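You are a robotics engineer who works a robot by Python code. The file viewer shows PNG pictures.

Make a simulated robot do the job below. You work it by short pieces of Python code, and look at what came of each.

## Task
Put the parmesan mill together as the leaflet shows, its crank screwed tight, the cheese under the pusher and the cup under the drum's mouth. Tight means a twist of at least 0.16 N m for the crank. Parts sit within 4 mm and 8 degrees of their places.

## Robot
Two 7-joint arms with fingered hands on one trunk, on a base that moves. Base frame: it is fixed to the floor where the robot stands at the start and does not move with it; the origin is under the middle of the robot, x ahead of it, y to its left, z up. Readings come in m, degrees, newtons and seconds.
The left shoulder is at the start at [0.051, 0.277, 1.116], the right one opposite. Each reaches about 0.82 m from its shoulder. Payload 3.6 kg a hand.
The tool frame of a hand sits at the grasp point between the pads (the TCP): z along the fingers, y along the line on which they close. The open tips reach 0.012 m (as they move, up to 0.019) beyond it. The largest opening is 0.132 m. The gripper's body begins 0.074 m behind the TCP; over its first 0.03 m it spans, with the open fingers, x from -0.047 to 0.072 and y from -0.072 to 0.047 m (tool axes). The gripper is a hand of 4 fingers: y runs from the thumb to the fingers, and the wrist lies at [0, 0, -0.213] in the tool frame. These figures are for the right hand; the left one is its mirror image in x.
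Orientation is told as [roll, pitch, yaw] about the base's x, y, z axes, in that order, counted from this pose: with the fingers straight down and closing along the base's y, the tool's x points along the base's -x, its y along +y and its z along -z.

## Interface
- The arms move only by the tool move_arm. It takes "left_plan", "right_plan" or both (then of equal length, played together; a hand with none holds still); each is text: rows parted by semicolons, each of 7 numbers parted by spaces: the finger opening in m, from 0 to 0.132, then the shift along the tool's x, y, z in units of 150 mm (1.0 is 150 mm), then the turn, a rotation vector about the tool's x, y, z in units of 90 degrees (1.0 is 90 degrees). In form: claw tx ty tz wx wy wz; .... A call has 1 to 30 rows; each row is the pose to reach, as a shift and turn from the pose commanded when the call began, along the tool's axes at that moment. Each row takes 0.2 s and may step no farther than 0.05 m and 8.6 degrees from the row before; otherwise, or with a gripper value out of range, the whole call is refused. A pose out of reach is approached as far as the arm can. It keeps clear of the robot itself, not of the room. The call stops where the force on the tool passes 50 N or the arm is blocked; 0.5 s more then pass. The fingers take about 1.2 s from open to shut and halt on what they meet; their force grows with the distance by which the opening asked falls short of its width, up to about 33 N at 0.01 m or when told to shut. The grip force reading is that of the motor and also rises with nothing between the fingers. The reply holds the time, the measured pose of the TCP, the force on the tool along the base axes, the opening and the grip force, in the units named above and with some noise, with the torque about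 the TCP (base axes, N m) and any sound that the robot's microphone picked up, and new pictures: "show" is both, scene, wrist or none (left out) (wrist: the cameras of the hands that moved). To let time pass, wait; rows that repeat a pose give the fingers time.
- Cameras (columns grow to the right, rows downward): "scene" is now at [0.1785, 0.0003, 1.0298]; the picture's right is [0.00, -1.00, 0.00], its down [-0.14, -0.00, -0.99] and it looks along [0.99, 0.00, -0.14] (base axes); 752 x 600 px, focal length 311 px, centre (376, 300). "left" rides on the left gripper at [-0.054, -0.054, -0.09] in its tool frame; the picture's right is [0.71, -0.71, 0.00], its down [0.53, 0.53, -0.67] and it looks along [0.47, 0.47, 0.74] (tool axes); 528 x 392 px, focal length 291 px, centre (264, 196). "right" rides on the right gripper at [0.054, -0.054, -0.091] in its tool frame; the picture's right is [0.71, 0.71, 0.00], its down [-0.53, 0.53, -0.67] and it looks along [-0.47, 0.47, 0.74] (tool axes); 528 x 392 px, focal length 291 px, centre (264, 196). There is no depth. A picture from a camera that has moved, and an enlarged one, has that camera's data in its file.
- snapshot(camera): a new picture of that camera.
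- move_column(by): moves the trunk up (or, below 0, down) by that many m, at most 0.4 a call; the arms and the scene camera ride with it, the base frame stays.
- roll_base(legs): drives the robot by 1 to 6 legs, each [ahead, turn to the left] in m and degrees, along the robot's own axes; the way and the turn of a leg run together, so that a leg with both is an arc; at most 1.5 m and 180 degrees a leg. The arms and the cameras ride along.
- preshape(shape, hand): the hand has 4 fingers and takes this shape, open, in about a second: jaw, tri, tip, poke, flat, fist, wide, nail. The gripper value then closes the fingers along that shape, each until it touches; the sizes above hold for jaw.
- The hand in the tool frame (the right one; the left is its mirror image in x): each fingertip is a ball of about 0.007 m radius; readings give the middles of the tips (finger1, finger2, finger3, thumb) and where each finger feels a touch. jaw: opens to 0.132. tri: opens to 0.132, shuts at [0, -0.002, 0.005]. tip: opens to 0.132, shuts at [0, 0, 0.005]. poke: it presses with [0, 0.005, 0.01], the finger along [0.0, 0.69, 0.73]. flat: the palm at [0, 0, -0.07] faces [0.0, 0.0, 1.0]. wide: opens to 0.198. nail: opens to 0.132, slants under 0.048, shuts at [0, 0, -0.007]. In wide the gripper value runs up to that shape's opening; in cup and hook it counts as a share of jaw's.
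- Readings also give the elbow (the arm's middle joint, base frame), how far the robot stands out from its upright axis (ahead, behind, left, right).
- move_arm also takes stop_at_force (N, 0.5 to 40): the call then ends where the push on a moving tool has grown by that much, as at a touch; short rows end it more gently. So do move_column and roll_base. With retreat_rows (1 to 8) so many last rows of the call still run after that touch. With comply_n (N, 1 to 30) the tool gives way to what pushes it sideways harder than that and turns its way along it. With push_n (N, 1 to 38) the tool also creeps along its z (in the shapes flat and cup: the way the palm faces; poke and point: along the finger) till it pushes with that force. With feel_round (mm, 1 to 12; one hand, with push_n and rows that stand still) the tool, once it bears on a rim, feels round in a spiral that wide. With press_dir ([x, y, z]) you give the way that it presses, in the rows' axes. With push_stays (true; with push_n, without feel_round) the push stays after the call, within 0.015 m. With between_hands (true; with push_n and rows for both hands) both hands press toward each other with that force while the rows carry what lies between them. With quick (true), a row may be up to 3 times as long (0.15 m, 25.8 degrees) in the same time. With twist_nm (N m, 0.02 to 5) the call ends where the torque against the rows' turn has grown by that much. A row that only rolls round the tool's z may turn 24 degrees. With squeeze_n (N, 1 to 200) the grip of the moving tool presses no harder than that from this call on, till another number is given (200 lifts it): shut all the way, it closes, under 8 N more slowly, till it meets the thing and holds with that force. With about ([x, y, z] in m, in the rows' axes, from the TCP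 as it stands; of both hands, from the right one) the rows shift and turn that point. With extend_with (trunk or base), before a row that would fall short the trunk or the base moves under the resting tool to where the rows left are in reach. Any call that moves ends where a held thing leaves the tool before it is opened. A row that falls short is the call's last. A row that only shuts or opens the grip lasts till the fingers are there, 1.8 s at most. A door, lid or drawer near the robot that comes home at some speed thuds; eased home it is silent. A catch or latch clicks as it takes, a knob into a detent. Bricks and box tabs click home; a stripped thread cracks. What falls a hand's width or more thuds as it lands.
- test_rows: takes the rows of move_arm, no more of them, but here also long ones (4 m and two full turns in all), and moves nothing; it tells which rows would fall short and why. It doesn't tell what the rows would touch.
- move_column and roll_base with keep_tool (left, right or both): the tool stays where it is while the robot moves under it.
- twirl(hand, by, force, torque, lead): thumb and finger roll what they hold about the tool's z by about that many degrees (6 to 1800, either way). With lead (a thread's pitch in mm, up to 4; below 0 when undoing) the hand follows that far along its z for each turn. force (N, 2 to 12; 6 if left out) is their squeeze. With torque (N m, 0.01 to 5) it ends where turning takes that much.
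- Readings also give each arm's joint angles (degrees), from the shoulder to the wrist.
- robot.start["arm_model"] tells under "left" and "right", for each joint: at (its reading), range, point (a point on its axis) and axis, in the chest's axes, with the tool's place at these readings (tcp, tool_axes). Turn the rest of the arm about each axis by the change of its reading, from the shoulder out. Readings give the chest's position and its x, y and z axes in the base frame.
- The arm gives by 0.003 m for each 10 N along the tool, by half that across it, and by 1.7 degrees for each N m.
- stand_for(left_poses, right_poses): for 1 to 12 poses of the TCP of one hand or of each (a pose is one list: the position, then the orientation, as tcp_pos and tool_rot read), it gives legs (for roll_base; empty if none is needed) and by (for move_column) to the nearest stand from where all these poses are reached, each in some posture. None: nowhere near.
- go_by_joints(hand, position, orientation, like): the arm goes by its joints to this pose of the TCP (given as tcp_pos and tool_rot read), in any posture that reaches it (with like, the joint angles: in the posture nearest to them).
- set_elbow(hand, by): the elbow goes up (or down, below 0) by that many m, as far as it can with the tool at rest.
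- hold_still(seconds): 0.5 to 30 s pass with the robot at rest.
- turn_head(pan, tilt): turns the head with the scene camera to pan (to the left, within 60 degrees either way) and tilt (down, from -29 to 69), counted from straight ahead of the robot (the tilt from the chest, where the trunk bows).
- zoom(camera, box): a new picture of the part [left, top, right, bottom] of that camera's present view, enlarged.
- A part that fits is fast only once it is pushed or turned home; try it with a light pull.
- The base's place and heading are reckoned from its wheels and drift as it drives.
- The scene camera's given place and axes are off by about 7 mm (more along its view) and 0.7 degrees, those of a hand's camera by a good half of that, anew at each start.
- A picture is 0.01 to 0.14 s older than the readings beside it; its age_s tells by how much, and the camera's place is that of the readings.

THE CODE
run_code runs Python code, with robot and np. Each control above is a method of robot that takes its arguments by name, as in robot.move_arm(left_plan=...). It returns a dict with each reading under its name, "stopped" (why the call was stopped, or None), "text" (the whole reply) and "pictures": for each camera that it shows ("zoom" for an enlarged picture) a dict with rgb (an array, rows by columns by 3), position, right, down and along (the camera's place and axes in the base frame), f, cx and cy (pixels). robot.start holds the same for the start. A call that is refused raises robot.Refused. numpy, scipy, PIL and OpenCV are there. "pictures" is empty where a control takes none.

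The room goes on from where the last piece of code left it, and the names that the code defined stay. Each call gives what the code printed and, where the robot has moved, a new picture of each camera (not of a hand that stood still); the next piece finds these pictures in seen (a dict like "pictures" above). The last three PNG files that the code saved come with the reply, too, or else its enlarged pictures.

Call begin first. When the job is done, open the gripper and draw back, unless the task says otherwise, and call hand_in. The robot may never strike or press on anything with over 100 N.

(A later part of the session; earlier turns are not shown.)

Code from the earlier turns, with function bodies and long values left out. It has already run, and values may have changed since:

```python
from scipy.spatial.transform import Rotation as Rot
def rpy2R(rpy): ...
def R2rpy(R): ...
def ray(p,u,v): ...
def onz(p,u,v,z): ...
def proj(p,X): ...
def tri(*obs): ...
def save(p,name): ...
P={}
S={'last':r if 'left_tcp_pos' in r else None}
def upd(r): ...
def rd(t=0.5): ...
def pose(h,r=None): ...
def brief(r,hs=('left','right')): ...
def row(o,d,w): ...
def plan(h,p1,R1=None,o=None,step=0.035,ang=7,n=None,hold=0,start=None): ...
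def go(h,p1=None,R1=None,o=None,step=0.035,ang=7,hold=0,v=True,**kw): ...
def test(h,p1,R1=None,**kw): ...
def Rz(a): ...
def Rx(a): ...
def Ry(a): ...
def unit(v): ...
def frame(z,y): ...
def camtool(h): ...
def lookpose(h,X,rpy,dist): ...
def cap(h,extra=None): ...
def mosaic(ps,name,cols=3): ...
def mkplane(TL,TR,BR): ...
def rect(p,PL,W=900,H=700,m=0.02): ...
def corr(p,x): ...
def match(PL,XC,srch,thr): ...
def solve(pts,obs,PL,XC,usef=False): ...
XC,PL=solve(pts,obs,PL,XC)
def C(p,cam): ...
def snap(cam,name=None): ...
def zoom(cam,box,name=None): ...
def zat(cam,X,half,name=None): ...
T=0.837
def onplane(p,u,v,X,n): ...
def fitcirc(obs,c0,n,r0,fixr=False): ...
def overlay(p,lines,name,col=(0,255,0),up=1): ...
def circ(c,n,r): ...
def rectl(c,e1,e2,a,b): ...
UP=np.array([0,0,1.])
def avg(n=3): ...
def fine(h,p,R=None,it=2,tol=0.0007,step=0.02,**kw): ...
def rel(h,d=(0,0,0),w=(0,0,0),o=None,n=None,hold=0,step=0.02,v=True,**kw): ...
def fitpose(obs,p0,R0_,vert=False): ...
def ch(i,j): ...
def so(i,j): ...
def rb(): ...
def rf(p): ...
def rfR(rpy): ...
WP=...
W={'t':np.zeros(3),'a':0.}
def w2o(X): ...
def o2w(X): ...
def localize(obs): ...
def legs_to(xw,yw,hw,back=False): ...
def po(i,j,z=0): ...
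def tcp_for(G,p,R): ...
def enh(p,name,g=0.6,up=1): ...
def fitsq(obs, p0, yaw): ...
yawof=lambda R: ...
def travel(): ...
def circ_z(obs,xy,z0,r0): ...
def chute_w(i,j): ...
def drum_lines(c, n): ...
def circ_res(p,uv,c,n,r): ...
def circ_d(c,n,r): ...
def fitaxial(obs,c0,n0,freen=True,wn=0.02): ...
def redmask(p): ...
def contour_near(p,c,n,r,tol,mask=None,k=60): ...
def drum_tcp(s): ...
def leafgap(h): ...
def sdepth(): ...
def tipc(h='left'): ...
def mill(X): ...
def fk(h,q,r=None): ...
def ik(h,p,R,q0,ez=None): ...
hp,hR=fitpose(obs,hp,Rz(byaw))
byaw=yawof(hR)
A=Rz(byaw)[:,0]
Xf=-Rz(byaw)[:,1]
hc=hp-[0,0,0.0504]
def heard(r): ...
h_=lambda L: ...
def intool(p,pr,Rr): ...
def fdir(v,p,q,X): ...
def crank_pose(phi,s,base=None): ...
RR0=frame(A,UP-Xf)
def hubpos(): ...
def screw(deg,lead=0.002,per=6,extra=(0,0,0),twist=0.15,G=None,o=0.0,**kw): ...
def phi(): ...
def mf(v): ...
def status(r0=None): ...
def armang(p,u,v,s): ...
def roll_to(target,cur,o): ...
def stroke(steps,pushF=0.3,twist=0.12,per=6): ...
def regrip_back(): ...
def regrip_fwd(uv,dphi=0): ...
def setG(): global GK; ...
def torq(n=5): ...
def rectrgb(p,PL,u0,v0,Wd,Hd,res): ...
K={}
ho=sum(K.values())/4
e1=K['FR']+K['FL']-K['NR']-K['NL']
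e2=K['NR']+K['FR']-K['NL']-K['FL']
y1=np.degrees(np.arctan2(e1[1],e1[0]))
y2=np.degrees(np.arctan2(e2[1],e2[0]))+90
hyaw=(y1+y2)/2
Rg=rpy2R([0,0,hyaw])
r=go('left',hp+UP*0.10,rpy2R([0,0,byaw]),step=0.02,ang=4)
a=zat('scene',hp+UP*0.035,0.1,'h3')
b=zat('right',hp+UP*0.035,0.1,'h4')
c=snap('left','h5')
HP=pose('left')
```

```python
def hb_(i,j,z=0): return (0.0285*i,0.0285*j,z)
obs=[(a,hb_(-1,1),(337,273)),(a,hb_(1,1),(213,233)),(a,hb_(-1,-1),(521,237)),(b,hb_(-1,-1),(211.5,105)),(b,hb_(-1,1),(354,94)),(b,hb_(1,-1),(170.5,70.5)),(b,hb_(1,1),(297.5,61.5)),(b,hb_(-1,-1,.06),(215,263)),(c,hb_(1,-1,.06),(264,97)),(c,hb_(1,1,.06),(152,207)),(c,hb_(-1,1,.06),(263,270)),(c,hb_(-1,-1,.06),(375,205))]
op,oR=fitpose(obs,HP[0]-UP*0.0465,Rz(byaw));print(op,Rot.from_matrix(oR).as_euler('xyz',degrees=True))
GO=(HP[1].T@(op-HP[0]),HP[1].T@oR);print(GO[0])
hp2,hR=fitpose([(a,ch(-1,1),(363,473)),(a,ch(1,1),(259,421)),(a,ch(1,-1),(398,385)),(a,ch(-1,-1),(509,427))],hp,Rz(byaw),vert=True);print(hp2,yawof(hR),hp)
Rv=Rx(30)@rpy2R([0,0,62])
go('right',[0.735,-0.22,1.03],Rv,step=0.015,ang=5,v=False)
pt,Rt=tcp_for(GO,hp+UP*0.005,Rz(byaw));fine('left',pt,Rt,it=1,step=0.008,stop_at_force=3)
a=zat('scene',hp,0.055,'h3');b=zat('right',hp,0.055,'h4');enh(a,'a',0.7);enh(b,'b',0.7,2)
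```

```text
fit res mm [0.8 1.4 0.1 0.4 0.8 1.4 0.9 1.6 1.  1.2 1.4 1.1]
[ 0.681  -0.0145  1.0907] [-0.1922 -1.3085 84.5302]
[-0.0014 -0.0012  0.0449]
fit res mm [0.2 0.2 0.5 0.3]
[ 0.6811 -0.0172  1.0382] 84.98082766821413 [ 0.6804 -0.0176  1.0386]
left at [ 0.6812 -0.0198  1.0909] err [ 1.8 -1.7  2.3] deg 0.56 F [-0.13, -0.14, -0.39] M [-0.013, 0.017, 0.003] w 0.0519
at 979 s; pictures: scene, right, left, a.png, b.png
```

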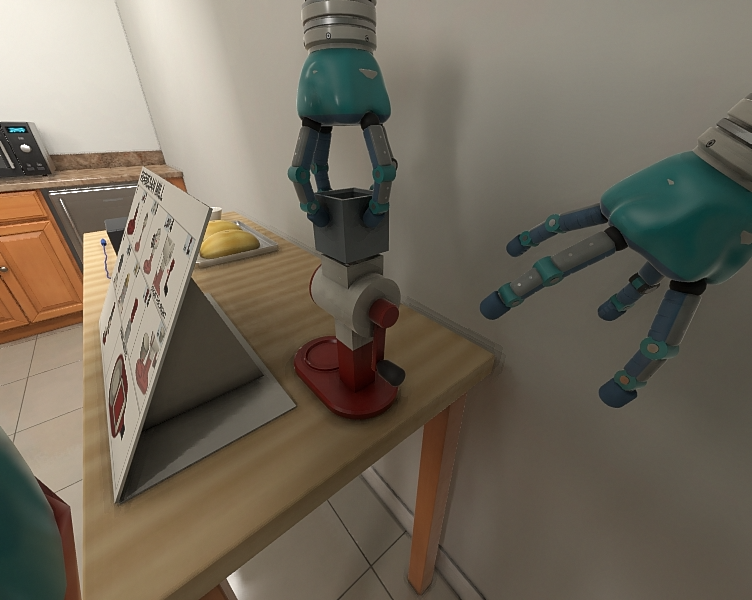

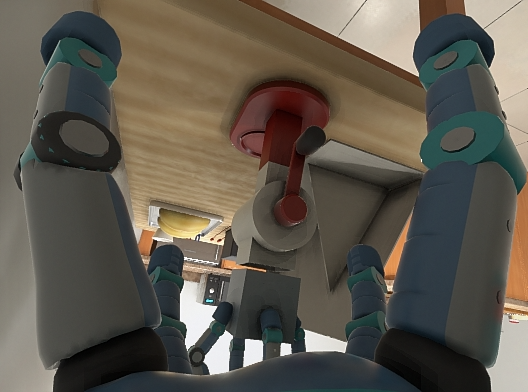

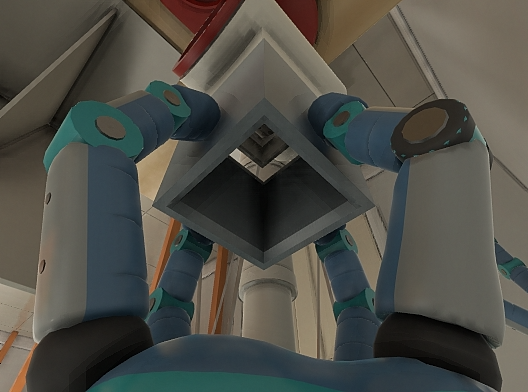

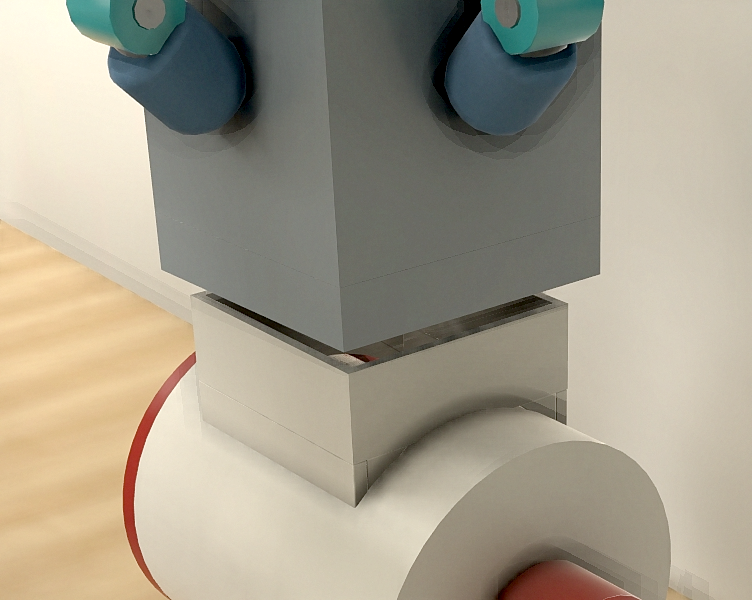

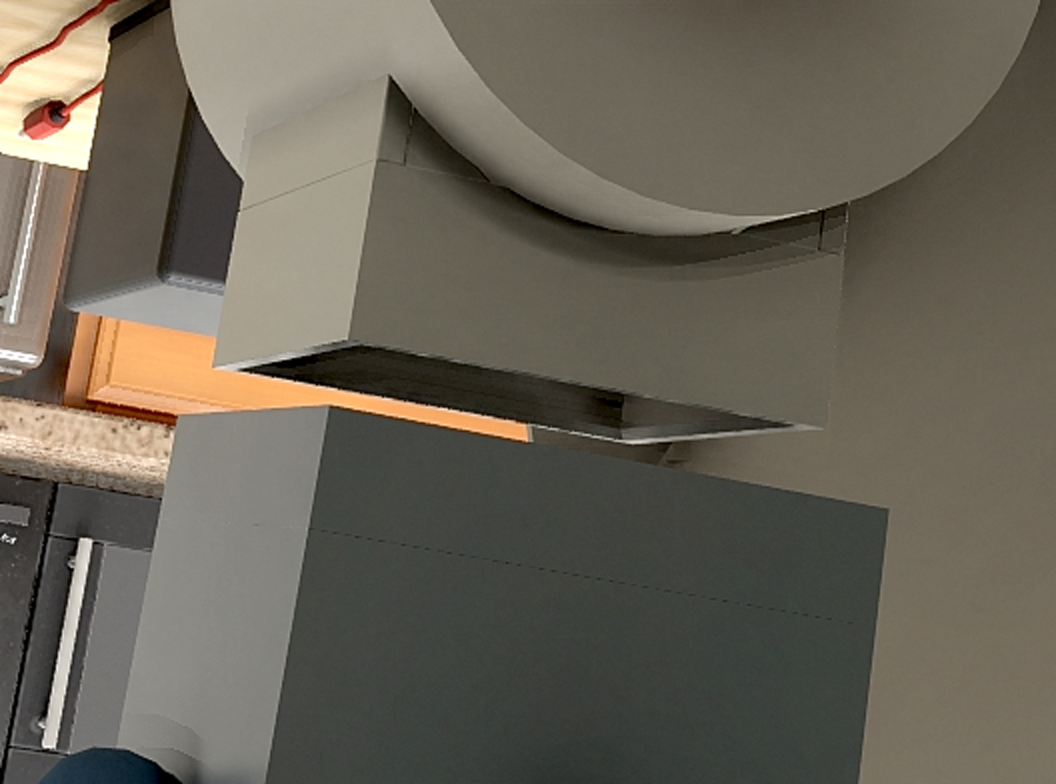

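```python
cp,cR=fitpose([(a,ch(-1,1),(350,374)),(a,ch(1,1),(191,295)),(a,ch(-1,-1),(568,304)),(b,ch(-1,-1),(174,170)),(b,ch(1,-1),(107,184)),(b,ch(-1,1),(413.5,214)),(b,ch(1,1),(312,222))],hp,Rz(byaw),vert=True)
op,oR=fitpose([(a,hb_(-1,1),(342,352)),(a,hb_(1,1),(161,269)),(a,hb_(-1,-1),(600,275)),(b,hb_(-1,-1),(164.5,203)),(b,hb_(1,-1),(88,208)),(b,hb_(-1,1),(444,255))],hp+UP*0.006,Rz(byaw))
print(cp,yawof(cR));print(op,Rot.from_matrix(oR).as_euler('xyz',degrees=True),(op-cp)*1000)
```

```text
fit res mm [1.  1.1 0.9 0.8 0.7 0.5 1.2]
fit res mm [0.7 0.9 1.2 0.7 0.7 1.1]
[ 0.6825 -0.0164  1.0387] 84.41061437704131
[ 0.681  -0.0183  1.0449] [-0.2537  1.1261 84.5061] [-1.4435 -1.8852  6.18  ]
at 979 s; pictures: none, as the robot has not moved
```

```python
p0,R0_=pose('left');GO=(R0_.T@(op-p0),R0_.T@oR)
pt,Rt=tcp_for(GO,cp+UP*0.004,cR)
go('left',pt,Rt,step=0.002,v=False);rd()
z0=pose('left')[0][2];print(pose('left')[0]-pt)
r=rel('left',-UP*0.018,step=0.001,stop_at_force=4);print('down',z0-pose('left')[0][2]);r=rd();print(r['left_mean force'])
a=zat('scene',hp,0.055,'h3');enh(a,'a',0.7)
```

```text
[-0.0013 -0.0007 -0.001 ]
t 984.9 stopped: stopped in row 18 (left hand): the force on the tool changed by as much as was asked; the commanded pose now lies on the row's line, as far along as the tool got
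  left [0.6833, -0.0189, 1.0736] [0.2, 0.1, 84.4] F [-3.0, 0.0, 2.8] M [0.04, 0.0, 0.04] w 0.0518 g 19.7
    q [107.7, 83.4, -113.6, 125.4, -78.4, 65.5, 50.1] elb [0.5099, 0.1842, 1.4019]
  # left_touch: [[-0.0276, 0.0005, 0.005], [-0.0005, 0.0294, 0.0045], [0.029, -0.0002, 0.0038], [-0.0007, -0.0277, 0.0048]]
  # left joints allow a turn about the tool's z of: [220.0, -120.0]
  # heard: snap
  # stopped in row 18 (left hand): the force on the tool changed by as much as was asked; the commanded pose now lies on the row's line, as far along as the tool got
down 0.01409999999999978
[-2.97, 0.04, 2.21]
at 985 s; pictures: scene, left, a.png
```

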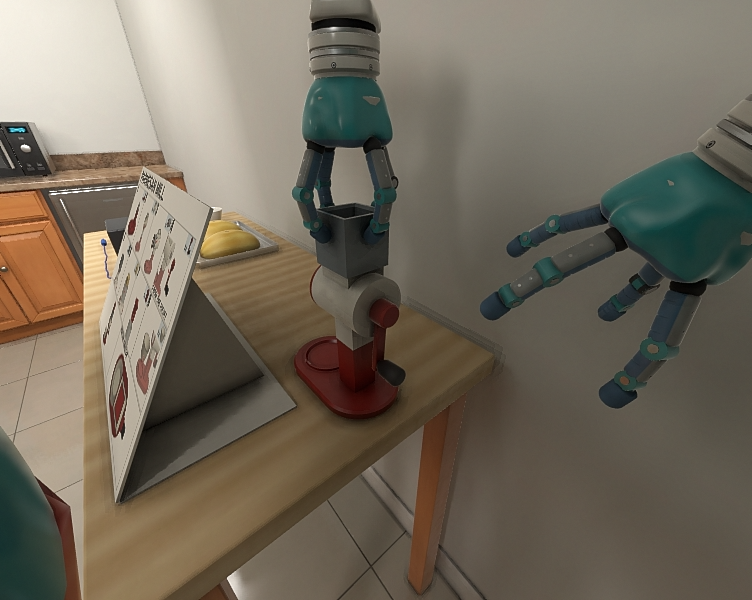

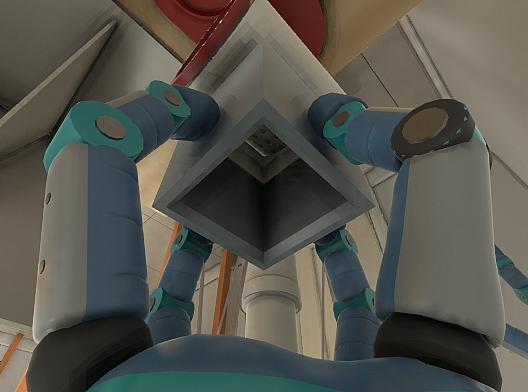

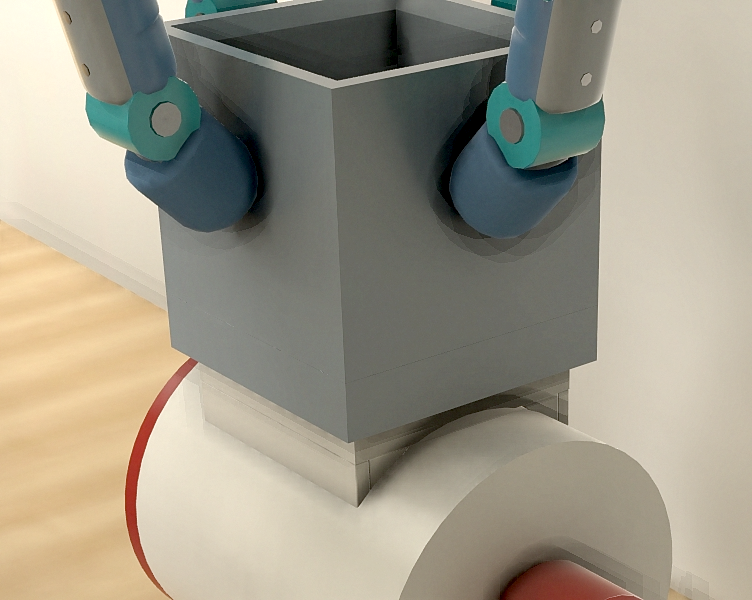

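```python
rel('left',[-0.0007,0,0.0005],v=False)
for i in range(9):
    r=rel('left',[0,0,0.0006],v=False);h_=heard(r);r=rd(0.7);print(r['left_tcp_pos'],r['left_mean force'],h_)
    if r['left_mean force'][2]<-3.0: break
im=zat('scene',hp-[0,0,0.06],0.13);save(im,'a')
for i in range(4):
    r=rel('left',[0,0,-0.0007],v=False);h_=heard(r);r=rd(0.7);print(r['left_tcp_pos'],r['left_mean force'],h_)
    if r['left_mean force'][2]>-1.0: break
r=rel('left',o=0.08,hold=3,v=False);print(heard(r))
r=rel('left',UP*0.08,step=0.01,v=False);print(heard(r))
hp=cp.copy();hp[:2]=(cp[:2]+hp2[:2])/2;WP['HP']=o2w(hp);WYAW=84.6-W['a'];print(WP['HP'],WYAW)
```

```text
[0.6831, -0.0189, 1.0739] [-2.63, -0.04, -2.89] []
[0.6831, -0.0189, 1.0739] [-2.51, -0.33, -3.25] []
[0.6831, -0.0189, 1.0738] [-2.91, 0.19, -1.26] []
[0.6831, -0.0189, 1.0738] [-2.59, 0.03, -1.44] []
[0.6831, -0.0189, 1.0737] [-3.02, -0.06, 0.97] []
[]
[]
[ 0.7014 -0.019   1.0387] 87.06218182755654
at 997 s; pictures: scene, left, a.png
```

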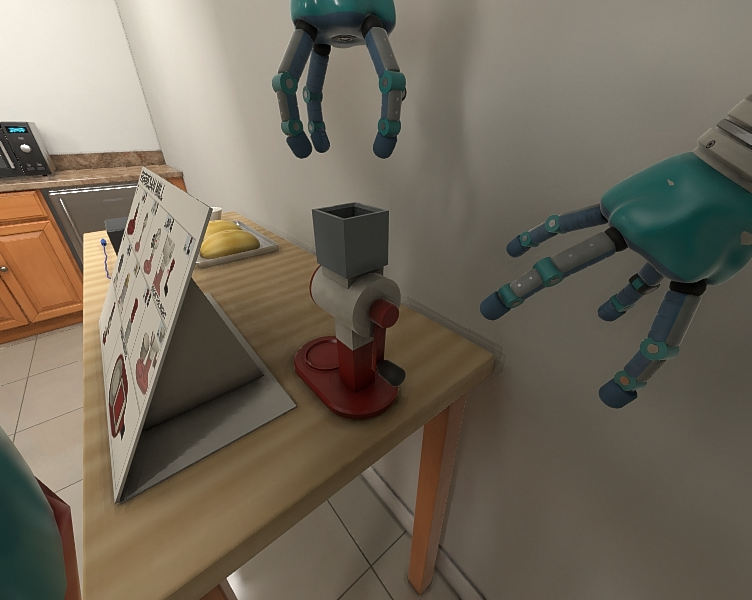

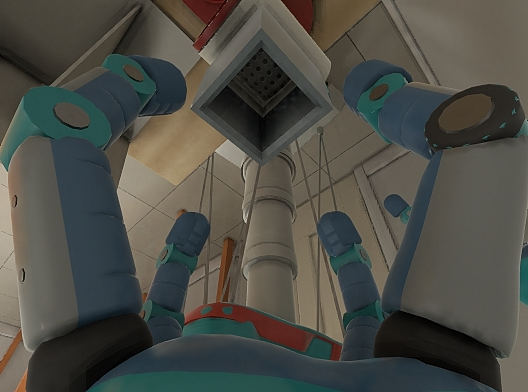

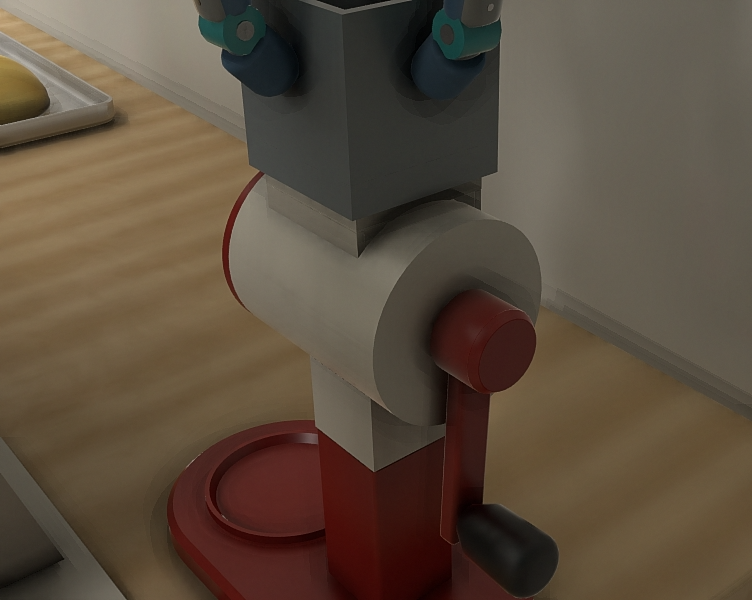

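```python
go('right',rf([0.35,-0.12,1.15]),rfR([0,0,0]),step=0.025,ang=6,v=False)
go('left',rf([0.38,0.24,1.17]),rfR([0,0,0]),step=0.025,ang=7,v=False)
r=upd(robot.move_column(by=0.125));brief(r);print(r['stands out'])
r=upd(robot.roll_base(legs=[[-0.30,0]]))
L=legs_to(0.17,0.82,-3);print(L)
robot.turn_head(pan=0,tilt=42)
r=upd(robot.roll_base(legs=L));print(r['stopped'],r['robot x, y, heading'],r['stands out'])
```

```text
t 1005.3 stopped: None
  left [0.6981, -0.1074, 1.2958] [0.0, 0.3, -1.1] F [-0.4, -0.5, -0.2] M [-0.02, 0.0, 0.0] w 0.0792 g 0.0
    q [84.9, 68.6, -62.1, 118.5, -74.3, 96.6, -20.3] elb [0.5764, 0.1532, 1.4701]
  right [0.6597, -0.468, 1.274] [-0.2, 0.1, -1.3] F [-0.7, -0.7, -0.4] M [-0.03, 0.05, 0.0] w 0.131 g 0.1
    q [81.4, 44.2, -55.0, 119.0, 98.2, -103.7, 2.1] elb [0.6354, -0.7444, 1.4171]
[0.459, 0.255, 0.559, 0.466]
[[0, 81.76140291801693], [1.1923895428053428, 0], [0, -86.72358474557349]]
None [0.1958, 0.9329, -5.5] [0.457, 0.252, 0.557, 0.468]
at 1023 s; pictures: scene, right, left
```

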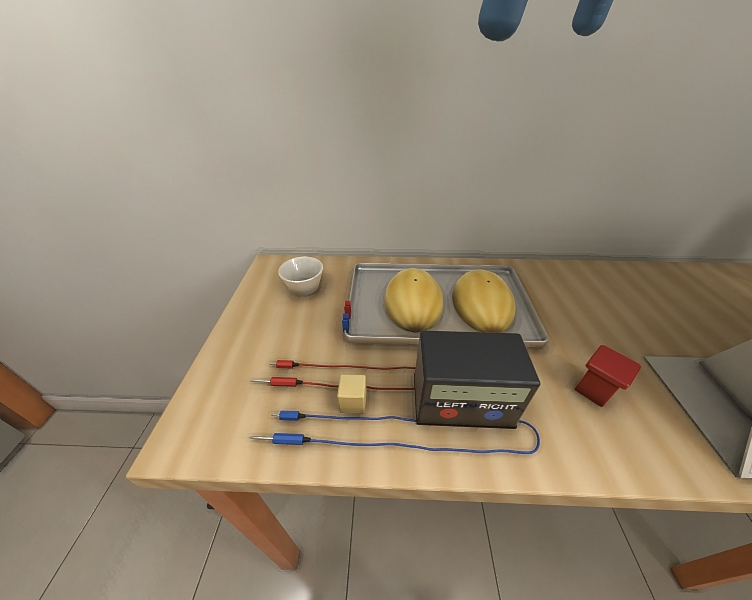

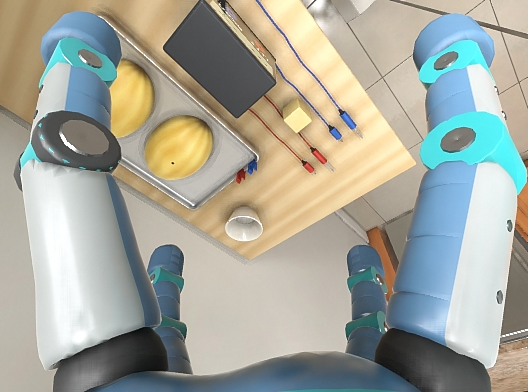

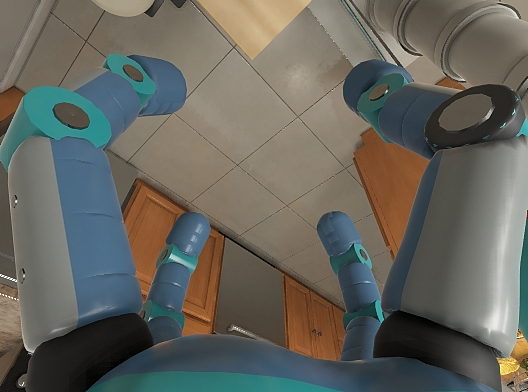

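```python
s=snap('scene');ce=onz(s,352,385,0.88);pu=onz(s,613,366,0.905);print(ce,pu)
s6=P['s6'];print('leaf foot',onz(s,742,477,0.842),onz(s,645,356,0.84))
WP['LBL']=np.array([0.4618+0.006,0.4285+0.006,0.842]);
lb=onz(s,742,477,0.842);lf=onz(s,645,356,0.84)
W['a']=-5.6+np.degrees(np.arctan2(*(lf-lb)[[1,0]]))+11.2;W['t']=np.zeros(3);t_=lb-w2o(PL[0]+PL[2]*0.303);t_[2]=0;W['t']=t_;print(W,o2w(rb()[0]))
r=upd(robot.move_column(by=-0.05))
go('left',[ce[0]-0.01,ce[1]+0.03,1.02],rpy2R([0,0,-110]),o=0.07,step=0.025,ang=7)
go('right',[pu[0]-0.01,pu[1]+0.06,1.2],rpy2R([0,0,-110]),o=0.09,step=0.025,ang=7,v=False)
go('right',[pu[0]-0.01,pu[1]+0.05,1.04],None,step=0.02);print(leafgap('right'));rd()
zat('left',ce,0.05,'c1');zat('scene',ce,0.05,'c2');zat('right',pu-[0,0,0.02],0.07,'p1');zat('scene',pu-[0,0,0.02],0.07,'p2')
save(np.hstack([P['c1']['rgb'],P['p1']['rgb']]),'a');save(P['c2'],'b');save(P['p2'],'c')
```

```text
[0.6299 0.9252 0.88  ] [0.609  0.5537 0.905 ]
leaf foot [0.4747 0.4436 0.842 ] [0.6665 0.4206 0.84  ]
{'t': array([0.0001, 0.0159, 0.    ]), 'a': np.float64(-1.227004073217298)} [0.176 0.921 0.   ]
t 1028.1 stopped: None
  left [0.6209, 0.955, 1.0201] [0.1, 0.2, -110.2] F [0.2, -0.5, 0.5] M [0.02, -0.01, 0.02] w 0.0698 g 0.0
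    q [70.3, 29.0, -75.4, 94.7, -105.7, 84.6, -116.1] elb [0.5624, 1.2367, 1.2709]
  # left joints allow a turn about the tool's z of: [50.0, -300.0]
    err mm [ 1.  -0.2  0.1] deg 0.3
t 1033.8 stopped: None
  right [0.599, 0.6039, 1.0404] [0.1, 0.2, -110.0] F [0.1, -0.4, 0.4] M [0.01, 0.02, 0.02] w 0.0902 g 0.0
    q [64.5, 64.1, -73.0, 107.7, 82.1, -78.2, 71.6] elb [0.3998, 0.4023, 1.3143]
  # right joints allow a turn about the tool's z of: [100.0, -240.0]
    err mm [-0.   0.2  0.4] deg 0.2
(0.181, array([0.598, 0.603, 1.253]))
at 1034 s; pictures: scene, right, left, a.png, b.png, c.png
```

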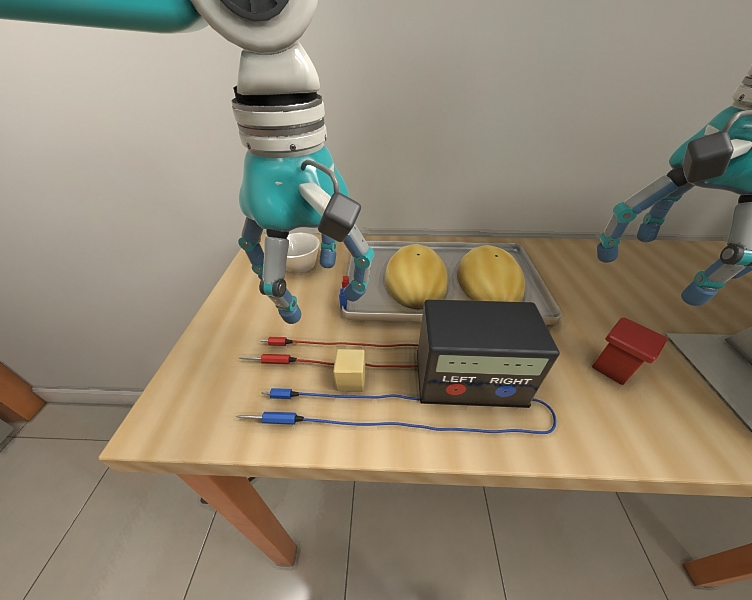

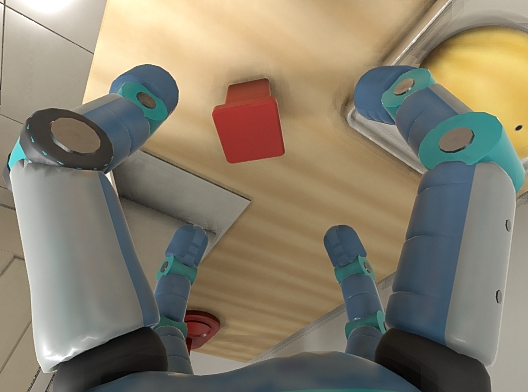

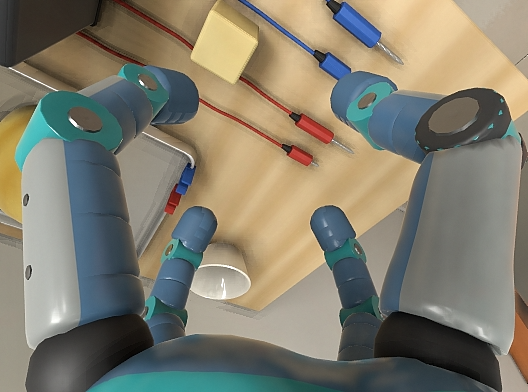

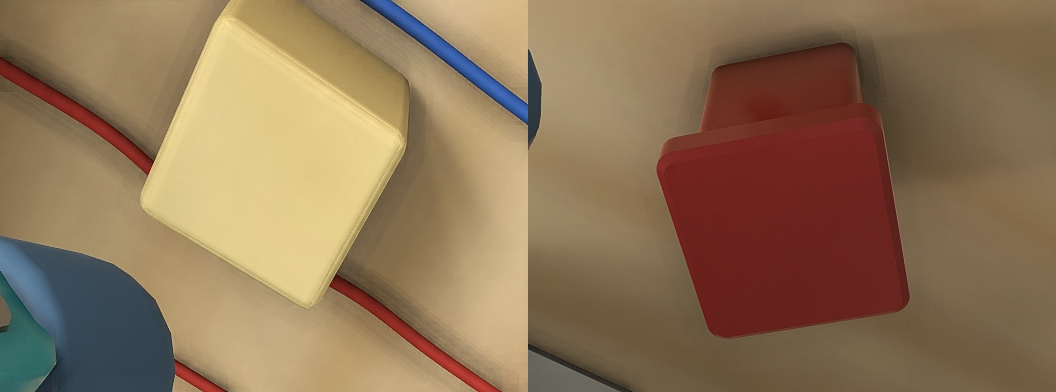

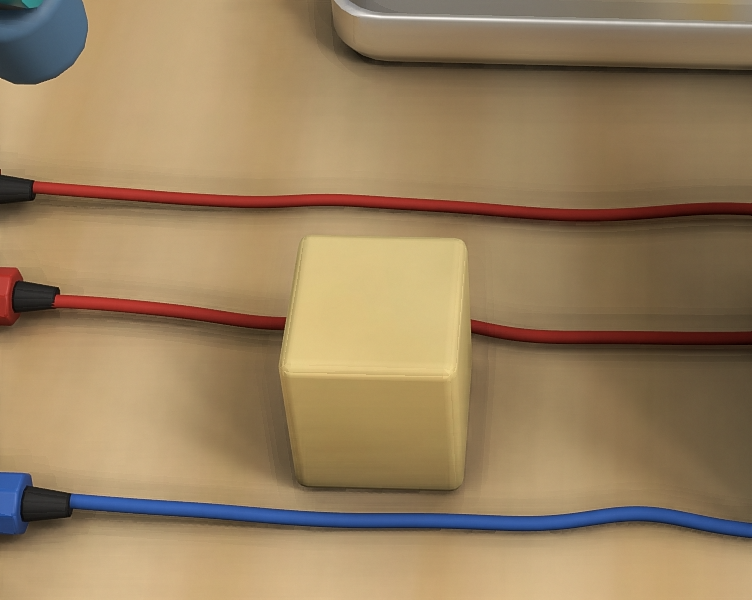

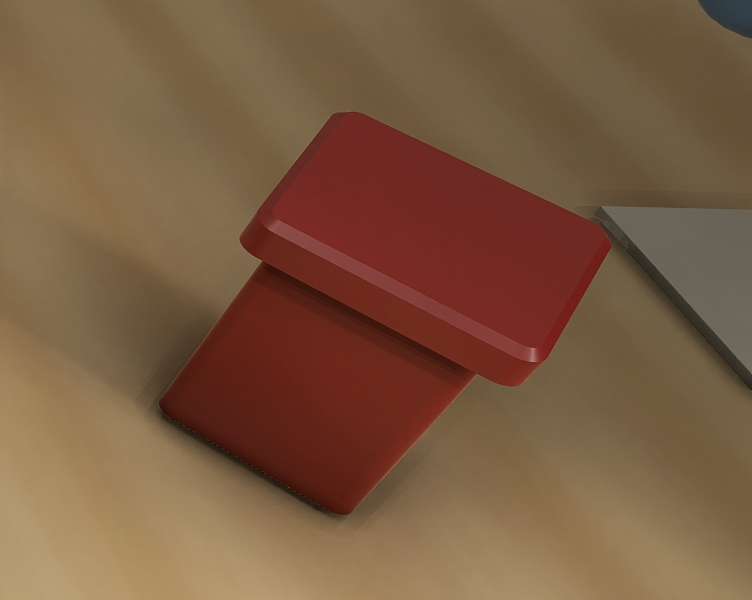

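```python
print(pose('left'),pose('right'))
for nm,(a,b) in {'NR':((222,15),(456,377)),'NL':((405,138),(281,372)),'FL':((313,308),(303,236)),'FR':((139,205),(465,239))}.items():
    print(nm, tri((P['c1'],*a),(P['c2'],*b)))
```

```text
(array([0.6209, 0.9543, 1.0191]), array([[ 0.3437,  0.9391,  0.0039],
       [ 0.9391, -0.3437,  0.0004],
       [ 0.0017,  0.0035, -1.    ]])) (array([0.5988, 0.6038, 1.0402]), array([[ 0.342 ,  0.9397,  0.0028],
       [ 0.9397, -0.342 ,  0.0027],
       [ 0.0035,  0.0017, -1.    ]]))
NR (array([0.6034, 0.9093, 0.8867]), [0.0, 0.0])
NL (array([0.6072, 0.945 , 0.8879]), [0.0003, 0.0003])
FL (array([0.6417, 0.9407, 0.8897]), [0.0, 0.0])
FR (array([0.6376, 0.9051, 0.8894]), [0.0, 0.0])
at 1034 s; pictures: none, as the robot has not moved
```

```python
import itertools
a=[(137,163),(352,122),(382,310),(187,339)];b=[(268,211),(540,352),(605,231),(348,110)]
for sh in range(4):
    for d in (1,-1):
        rs=[tri((P['p1'],*a[i]),(P['p2'],*b[(sh+d*i)%4])) for i in range(4)]
        e=sum(r[1][0] for r in rs)
        if e<0.02: print(sh,d,e,[r[0] for r in rs])
print([onz(P['c2'],*uv,T) for uv in [(296,486),(462,489)]])
print([onz(P['p2'],*uv,T) for uv in [(159,408),(347,516)]],[onz(P['p1'],*uv,T) for uv in [(186,66),(322,43)]])
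from PIL import Image
for k in ('c1','p1','p2'): Image.fromarray(P[k]['rgb']).save(k+'.png')
```

```text
1 -1 0.0031 [array([0.5737, 0.5619, 0.9124]), array([0.6135, 0.5924, 0.9141]), array([0.6445, 0.5492, 0.91  ]), array([0.6025, 0.5211, 0.9116])]
2 1 0.0109 [array([0.5702, 0.5821, 0.9552]), array([0.6025, 0.6077, 0.9573]), array([0.671 , 0.5121, 0.8418]), array([0.6157, 0.4797, 0.8476])]
[array([0.613 , 0.9468, 0.837 ]), array([0.6086, 0.9092, 0.837 ])]
[array([0.6174, 0.5766, 0.837 ]), array([0.5844, 0.552 , 0.837 ])] [array([0.5809, 0.5587, 0.837 ]), array([0.6137, 0.5814, 0.837 ])]
at 1034 s; pictures: c1.png, p1.png, p2.png
```

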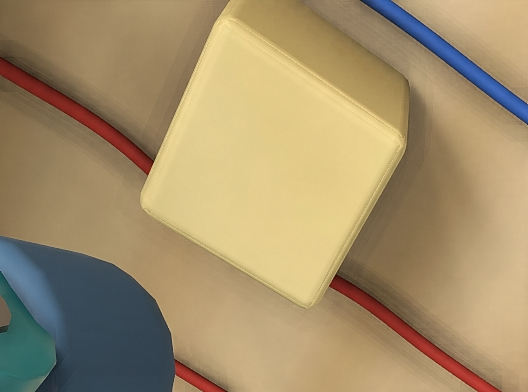

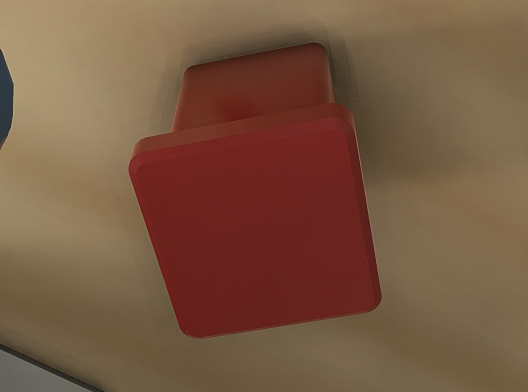

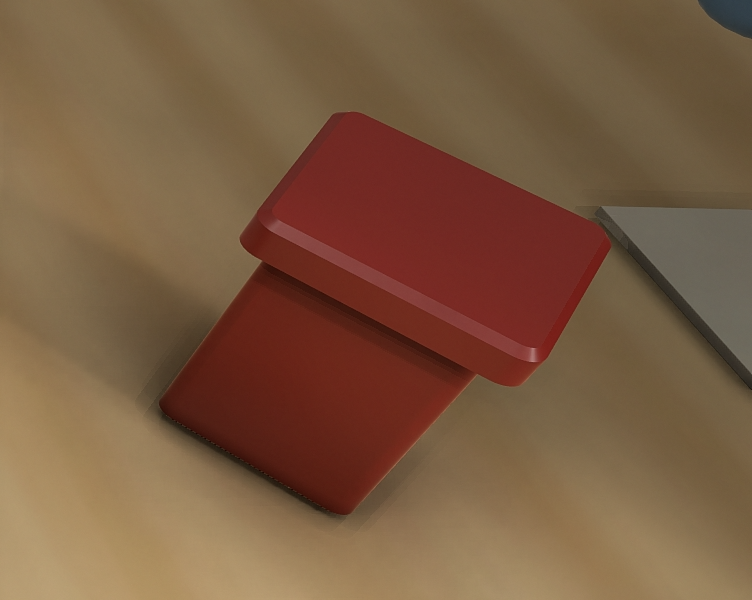

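```python
ce=np.array([0.6225,0.925,0.8885]);pu=np.array([0.6085,0.5562,0.912])
Rce=rpy2R([0,0,-97]);Rpu=rpy2R([0,0,-54.5])
print(onz(P['p2'],597,208,T))
print(test('left',ce+[0,0,0.0],Rce));print(test('right',pu+[0,0,0.0],Rpu))
go('left',ce+[0,0,0.05],Rce,o=0.06)
go('right',pu+[0,0,0.08],Rpu,o=0.08)
print(leafgap('right'))
print(S['last']['text'])
```

```text
[0.6684 0.4191 0.837 ]
every row is in reach
left fingertips at the last pose, as now bent (base frame): [[0.617, 0.886, 0.884], [0.664, 0.921, 0.884], [0.627, 0.967, 0.884], [0.58, 0.931, 0.884]]
{'stopped': None, 'text': 'every row is in reach\nleft fingertips at the last pose, as now bent (base frame): [[0.617, 0.886, 0.884], [0.664, 0.921, 0.884], [0.627, 0.967, 0.884], [0.58, 0.931, 0.884]]', 'every row is in reach': '', 'left fingertips at the last pose, as now bent (base frame)': [[0.617, 0.886, 0.884], [0.664, 0.921, 0.884], [0.627, 0.967, 0.884], [0.58, 0.931, 0.884]], 'pictures': {}}
every row is in reach
right fingertips at the last pose, as now bent (base frame): [[0.58, 0.597, 0.906], [0.652, 0.586, 0.907], [0.639, 0.514, 0.907], [0.567, 0.525, 0.906]]
{'stopped': None, 'text': 'every row is in reach\nright fingertips at the last pose, as now bent (base frame): [[0.58, 0.597, 0.906], [0.652, 0.586, 0.907], [0.639, 0.514, 0.907], [0.567, 0.525, 0.906]]', 'every row is in reach': '', 'right fingertips at the last pose, as now bent (base frame)': [[0.58, 0.597, 0.906], [0.652, 0.586, 0.907], [0.639, 0.514, 0.907], [0.567, 0.525, 0.906]], 'pictures': {}}
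t 1035.4 stopped: None
  left [0.6242, 0.9254, 0.9383] [-0.2, 0.2, -97.0] F [-0.1, 0.8, 0.3] M [-0.02, -0.01, 0.01] w 0.0574 g 0.1
    q [65.6, 19.7, -79.0, 81.2, -111.3, 78.9, -106.7] elb [0.5529, 1.1965, 1.2197]
  # left joints allow a turn about the tool's z of: [70.0, -310.0]
    err mm [ 1.7  0.4 -0.2] deg 0.3
t 1037.5 stopped: None
  right [0.6089, 0.557, 0.9919] [-0.5, 0.1, -54.3] F [0.0, -1.0, -0.4] M [0.01, 0.0, 0.02] w 0.0791 g 0.0
    q [60.4, 64.8, -76.0, 99.6, 80.7, -72.2, 7.0] elb [0.3919, 0.3966, 1.3018]
  # right joints allow a turn about the tool's z of: [160.0, -180.0]
    err mm [ 0.4  0.8 -0.1] deg 0.5
(0.134, array([0.611, 0.558, 1.205]))
time_s: 1037.5
left_tcp_pos: [0.6241, 0.9258, 0.9386]
left_tool_rot: [-0.2, 0.2, -97.0]
left_contact_force: [0.3, -0.2, 0.4]
left_wrist_torque: [0.0, 0.01, 0.0]
left_gripper_width: 0.0593
left_gripper_force: 0.0
left_shape: jaw
left_fingertips: [[-0.0371, -0.0002, 0.0054], [-0.001, 0.0372, 0.005], [0.0378, 0.0008, 0.0047], [-0.0006, -0.0369, 0.0051]]
left_joint angles: [65.6, 19.8, -79.0, 81.4, -111.3, 78.9, -106.7]
left_elbow: [0.5529, 1.1965, 1.2197]
right_tcp_pos: [0.6089, 0.557, 0.9919]
right_tool_rot: [-0.5, 0.1, -54.3]
right_contact_force: [0.0, -1.0, -0.4]
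right_wrist_torque: [0.01, 0.0, 0.02]
right_gripper_width: 0.0791
right_gripper_force: 0.0
right_shape: jaw
right_fingertips: [[0.046, -0.0001, 0.0048], [-0.0002, 0.0462, 0.0054], [-0.0461, -0.0005, 0.0048], [-0.0005, -0.0473, 0.0045]]
right_joint angles: [60.4, 64.8, -76.0, 99.6, 80.7, -72.2, 7.0]
right_elbow: [0.3919, 0.3966, 1.3018]
right joints allow a turn about the tool's z of: [160.0, -180.0]
trunk travel left (down, up): [-0.608, 0.067]
robot x, y, heading: [0.1958, 0.9331, -5.5]
stands out: [0.504, 0.26, 0.365, 0.584]
chest position: [0.1982, 0.9284, 1.3312]
chest axes: [[0.9954, -0.0953, -0.0021], [0.0953, 0.9954, 0.0], [0.0021, -0.0002, 1.0]]
head pan, tilt: [0.0, 42.1]
at 1037 s; pictures: scene, right, left
```

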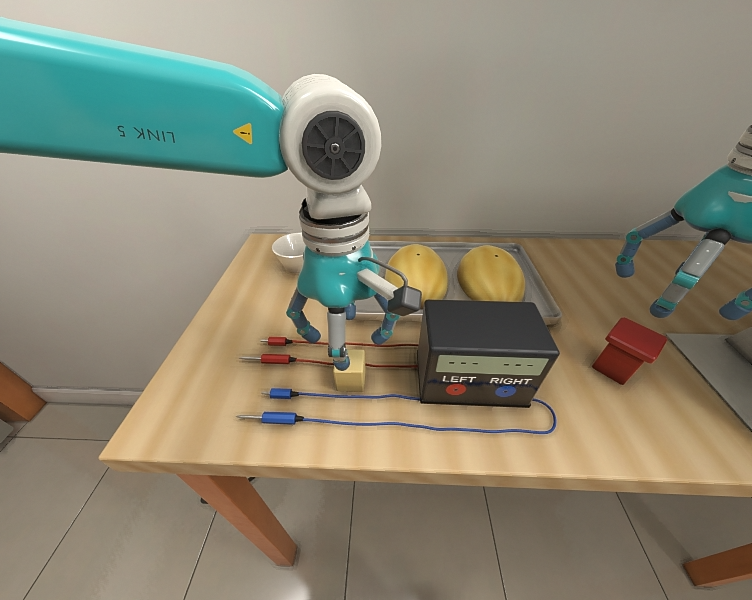

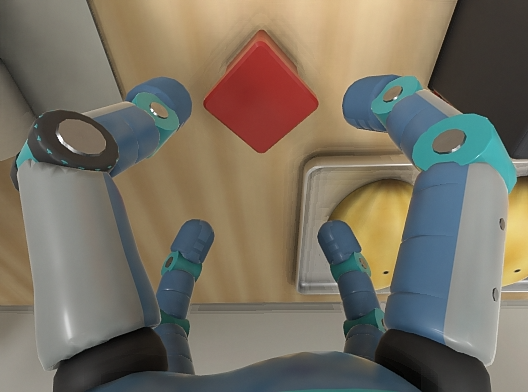

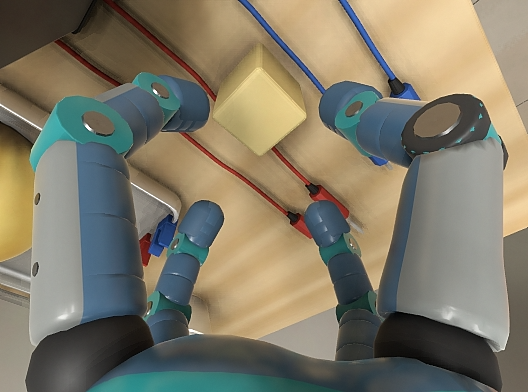

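```python
ps=C(seen['scene'],'scene');pl=C(seen['left'],'left');pr=C(seen['right'],'right')
print('meter', onz(ps,421,402,T),onz(ps,531,406,T))
for z in (0.92,0.93,0.94): print(onz(ps,429,348,z))
print('cheese from left',[onz(pl,*uv,0.8885) for uv in [(260,67),(307,115),(260,156),(212,115)]], np.mean([onz(pl,*uv,0.8885) for uv in [(260,67),(307,115),(260,156),(212,115)]],0))
print('pusher from right',np.mean([onz(pr,*uv,0.912) for uv in [(261,39),(318,103),(262,154),(203,103)]],0))
```

```text
meter [0.5858 0.8349 0.837 ] [0.5664 0.6931 0.837 ]
[0.6077 0.8284 0.92  ]
[0.5995 0.8313 0.93  ]
[0.5914 0.8343 0.94  ]
cheese from left [array([0.6039, 0.9092, 0.8885]), array([0.6079, 0.9428, 0.8885]), array([0.6429, 0.9391, 0.8885]), array([0.638 , 0.9043, 0.8885])] [0.6232 0.9239 0.8885]
pusher from right [0.6061 0.5544 0.912 ]
at 1037 s; pictures: none, as the robot has not moved
```

```python
ce=np.array([0.6228,0.9245,0.8885])
fine('left',ce+[0,0,0.018],Rce)
fine('left',ce+[0,0,-0.0015],Rce,stop_at_force=4)
r=rel('left',o=0.0,hold=2,squeeze_n=7)
print(r['left_fingertips'],[ (k,v) for k,v in r.items() if 'touch' in k])
```

```text
left at [0.6221 0.9231 0.9045] err [-0.7 -1.4 -2. ] deg 0.45 F [-0.08, 0.09, 0.18] M [-0.013, 0.007, -0.017] w 0.0593
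left at [0.6222 0.9235 0.888 ] err [-0.6 -1.   1. ] deg 0.22 F [-0.02, 0.08, 0.03] M [0.01, -0.003, -0.007] w 0.0593
t 1048.2 stopped: None
  left [0.6223, 0.9237, 0.888] [0.0, -0.2, -97.0] F [-0.1, 0.2, 0.2] M [-0.01, 0.0, -0.03] w 0.0307 g 5.5
    q [61.9, 16.3, -82.0, 74.1, -114.2, 73.1, -109.3] elb [0.5365, 1.1866, 1.1991]
  # left_touch: [[-0.0185, -0.0005, 0.0048], [-0.0003, 0.0211, 0.0045], [0.0196, 0.0001, 0.0061], [-0.0005, -0.0164, 0.006]]
  # left joints allow a turn about the tool's z of: [60.0, -310.0]
[[-0.0223, 0.0006, 0.0056], [0.0004, 0.0261, 0.0051], [0.0242, -0.0006, 0.0063], [0.0, -0.021, 0.0061]] [('left_touch', [[-0.0185, -0.0005, 0.0048], [-0.0003, 0.0211, 0.0045], [0.0196, 0.0001, 0.0061], [-0.0005, -0.0164, 0.006]])]
at 1048 s; pictures: scene, left
```

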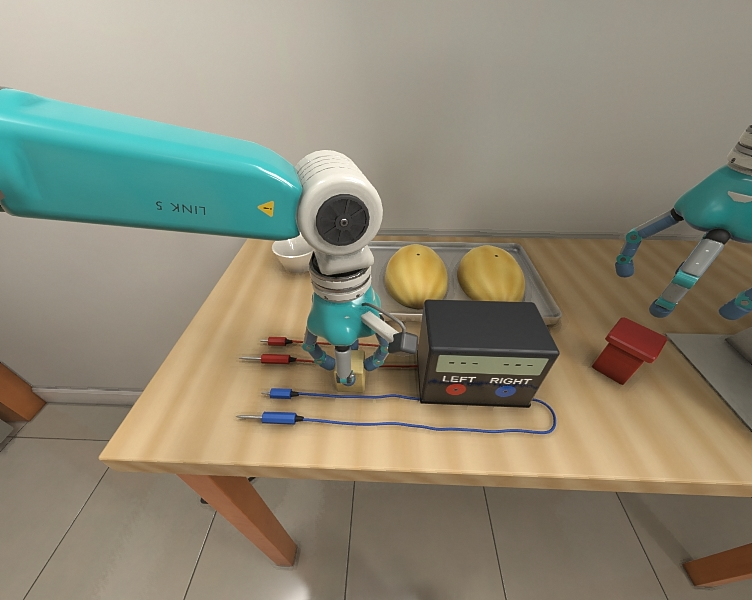

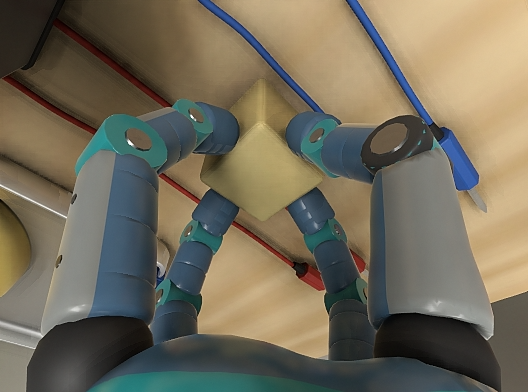

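```python
pc0=zoom('left',[180,60,350,235],'cg0')
r=rel('left',d=(0,0,0.03),step=0.008)
r=rel('left',d=(0,0,0.10),step=0.025)
pc1=zoom('left',[180,60,350,235],'cg1')
pu=np.array([0.6072,0.5553,0.912])
fine('right',pu+[0,0,0.025],Rpu)
fine('right',pu+[0,0,-0.001],Rpu,stop_at_force=4)
zoom('right',[140,60,390,260],'pg0')
```

```text
t 1049.4 stopped: None
  left [0.6226, 0.9234, 0.9172] [-0.1, -0.2, -96.9] F [0.5, 0.0, -1.0] M [0.02, -0.02, 0.05] w 0.0312 g 7.1
    q [64.3, 18.4, -80.6, 78.6, -112.3, 76.0, -107.4] elb [0.5464, 1.1954, 1.2118]
  # left_touch: [[-0.0179, 0.0003, 0.005], [0.0005, 0.0205, 0.0043], [0.0202, 0.0006, 0.0057], [-0.0003, -0.0163, 0.0049]]
  # left joints allow a turn about the tool's z of: [60.0, -310.0]
t 1051.0 stopped: None
  left [0.6237, 0.9224, 1.0185] [-0.5, -0.4, -96.9] F [0.3, 0.3, -0.5] M [0.02, 0.01, 0.0] w 0.0312 g 7.0
    q [71.8, 23.4, -73.7, 88.9, -104.9, 86.2, -103.4] elb [0.5662, 1.2067, 1.2589]
  # left_touch: [[-0.0178, 0.0, 0.0053], [0.0002, 0.0214, 0.0052], [0.0195, 0.0003, 0.0066], [-0.0009, -0.0156, 0.0051]]
  # left joints allow a turn about the tool's z of: [70.0, -290.0]
right at [0.6078 0.5551 0.9368] err [ 0.6 -0.2 -0.2] deg 0.22 F [-0.25, 0.0, -0.06] M [0.007, -0.023, 0.01] w 0.0791
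right at [0.6073 0.5554 0.9112] err [0.1 0.1 0.2] deg 0.49 F [0.08, 0.23, -0.22] M [-0.007, -0.023, -0.003] w 0.0791
at 1057 s; pictures: scene, right, left, 1140_zoom.png, 1143_zoom.png, 1152_zoom.png
```

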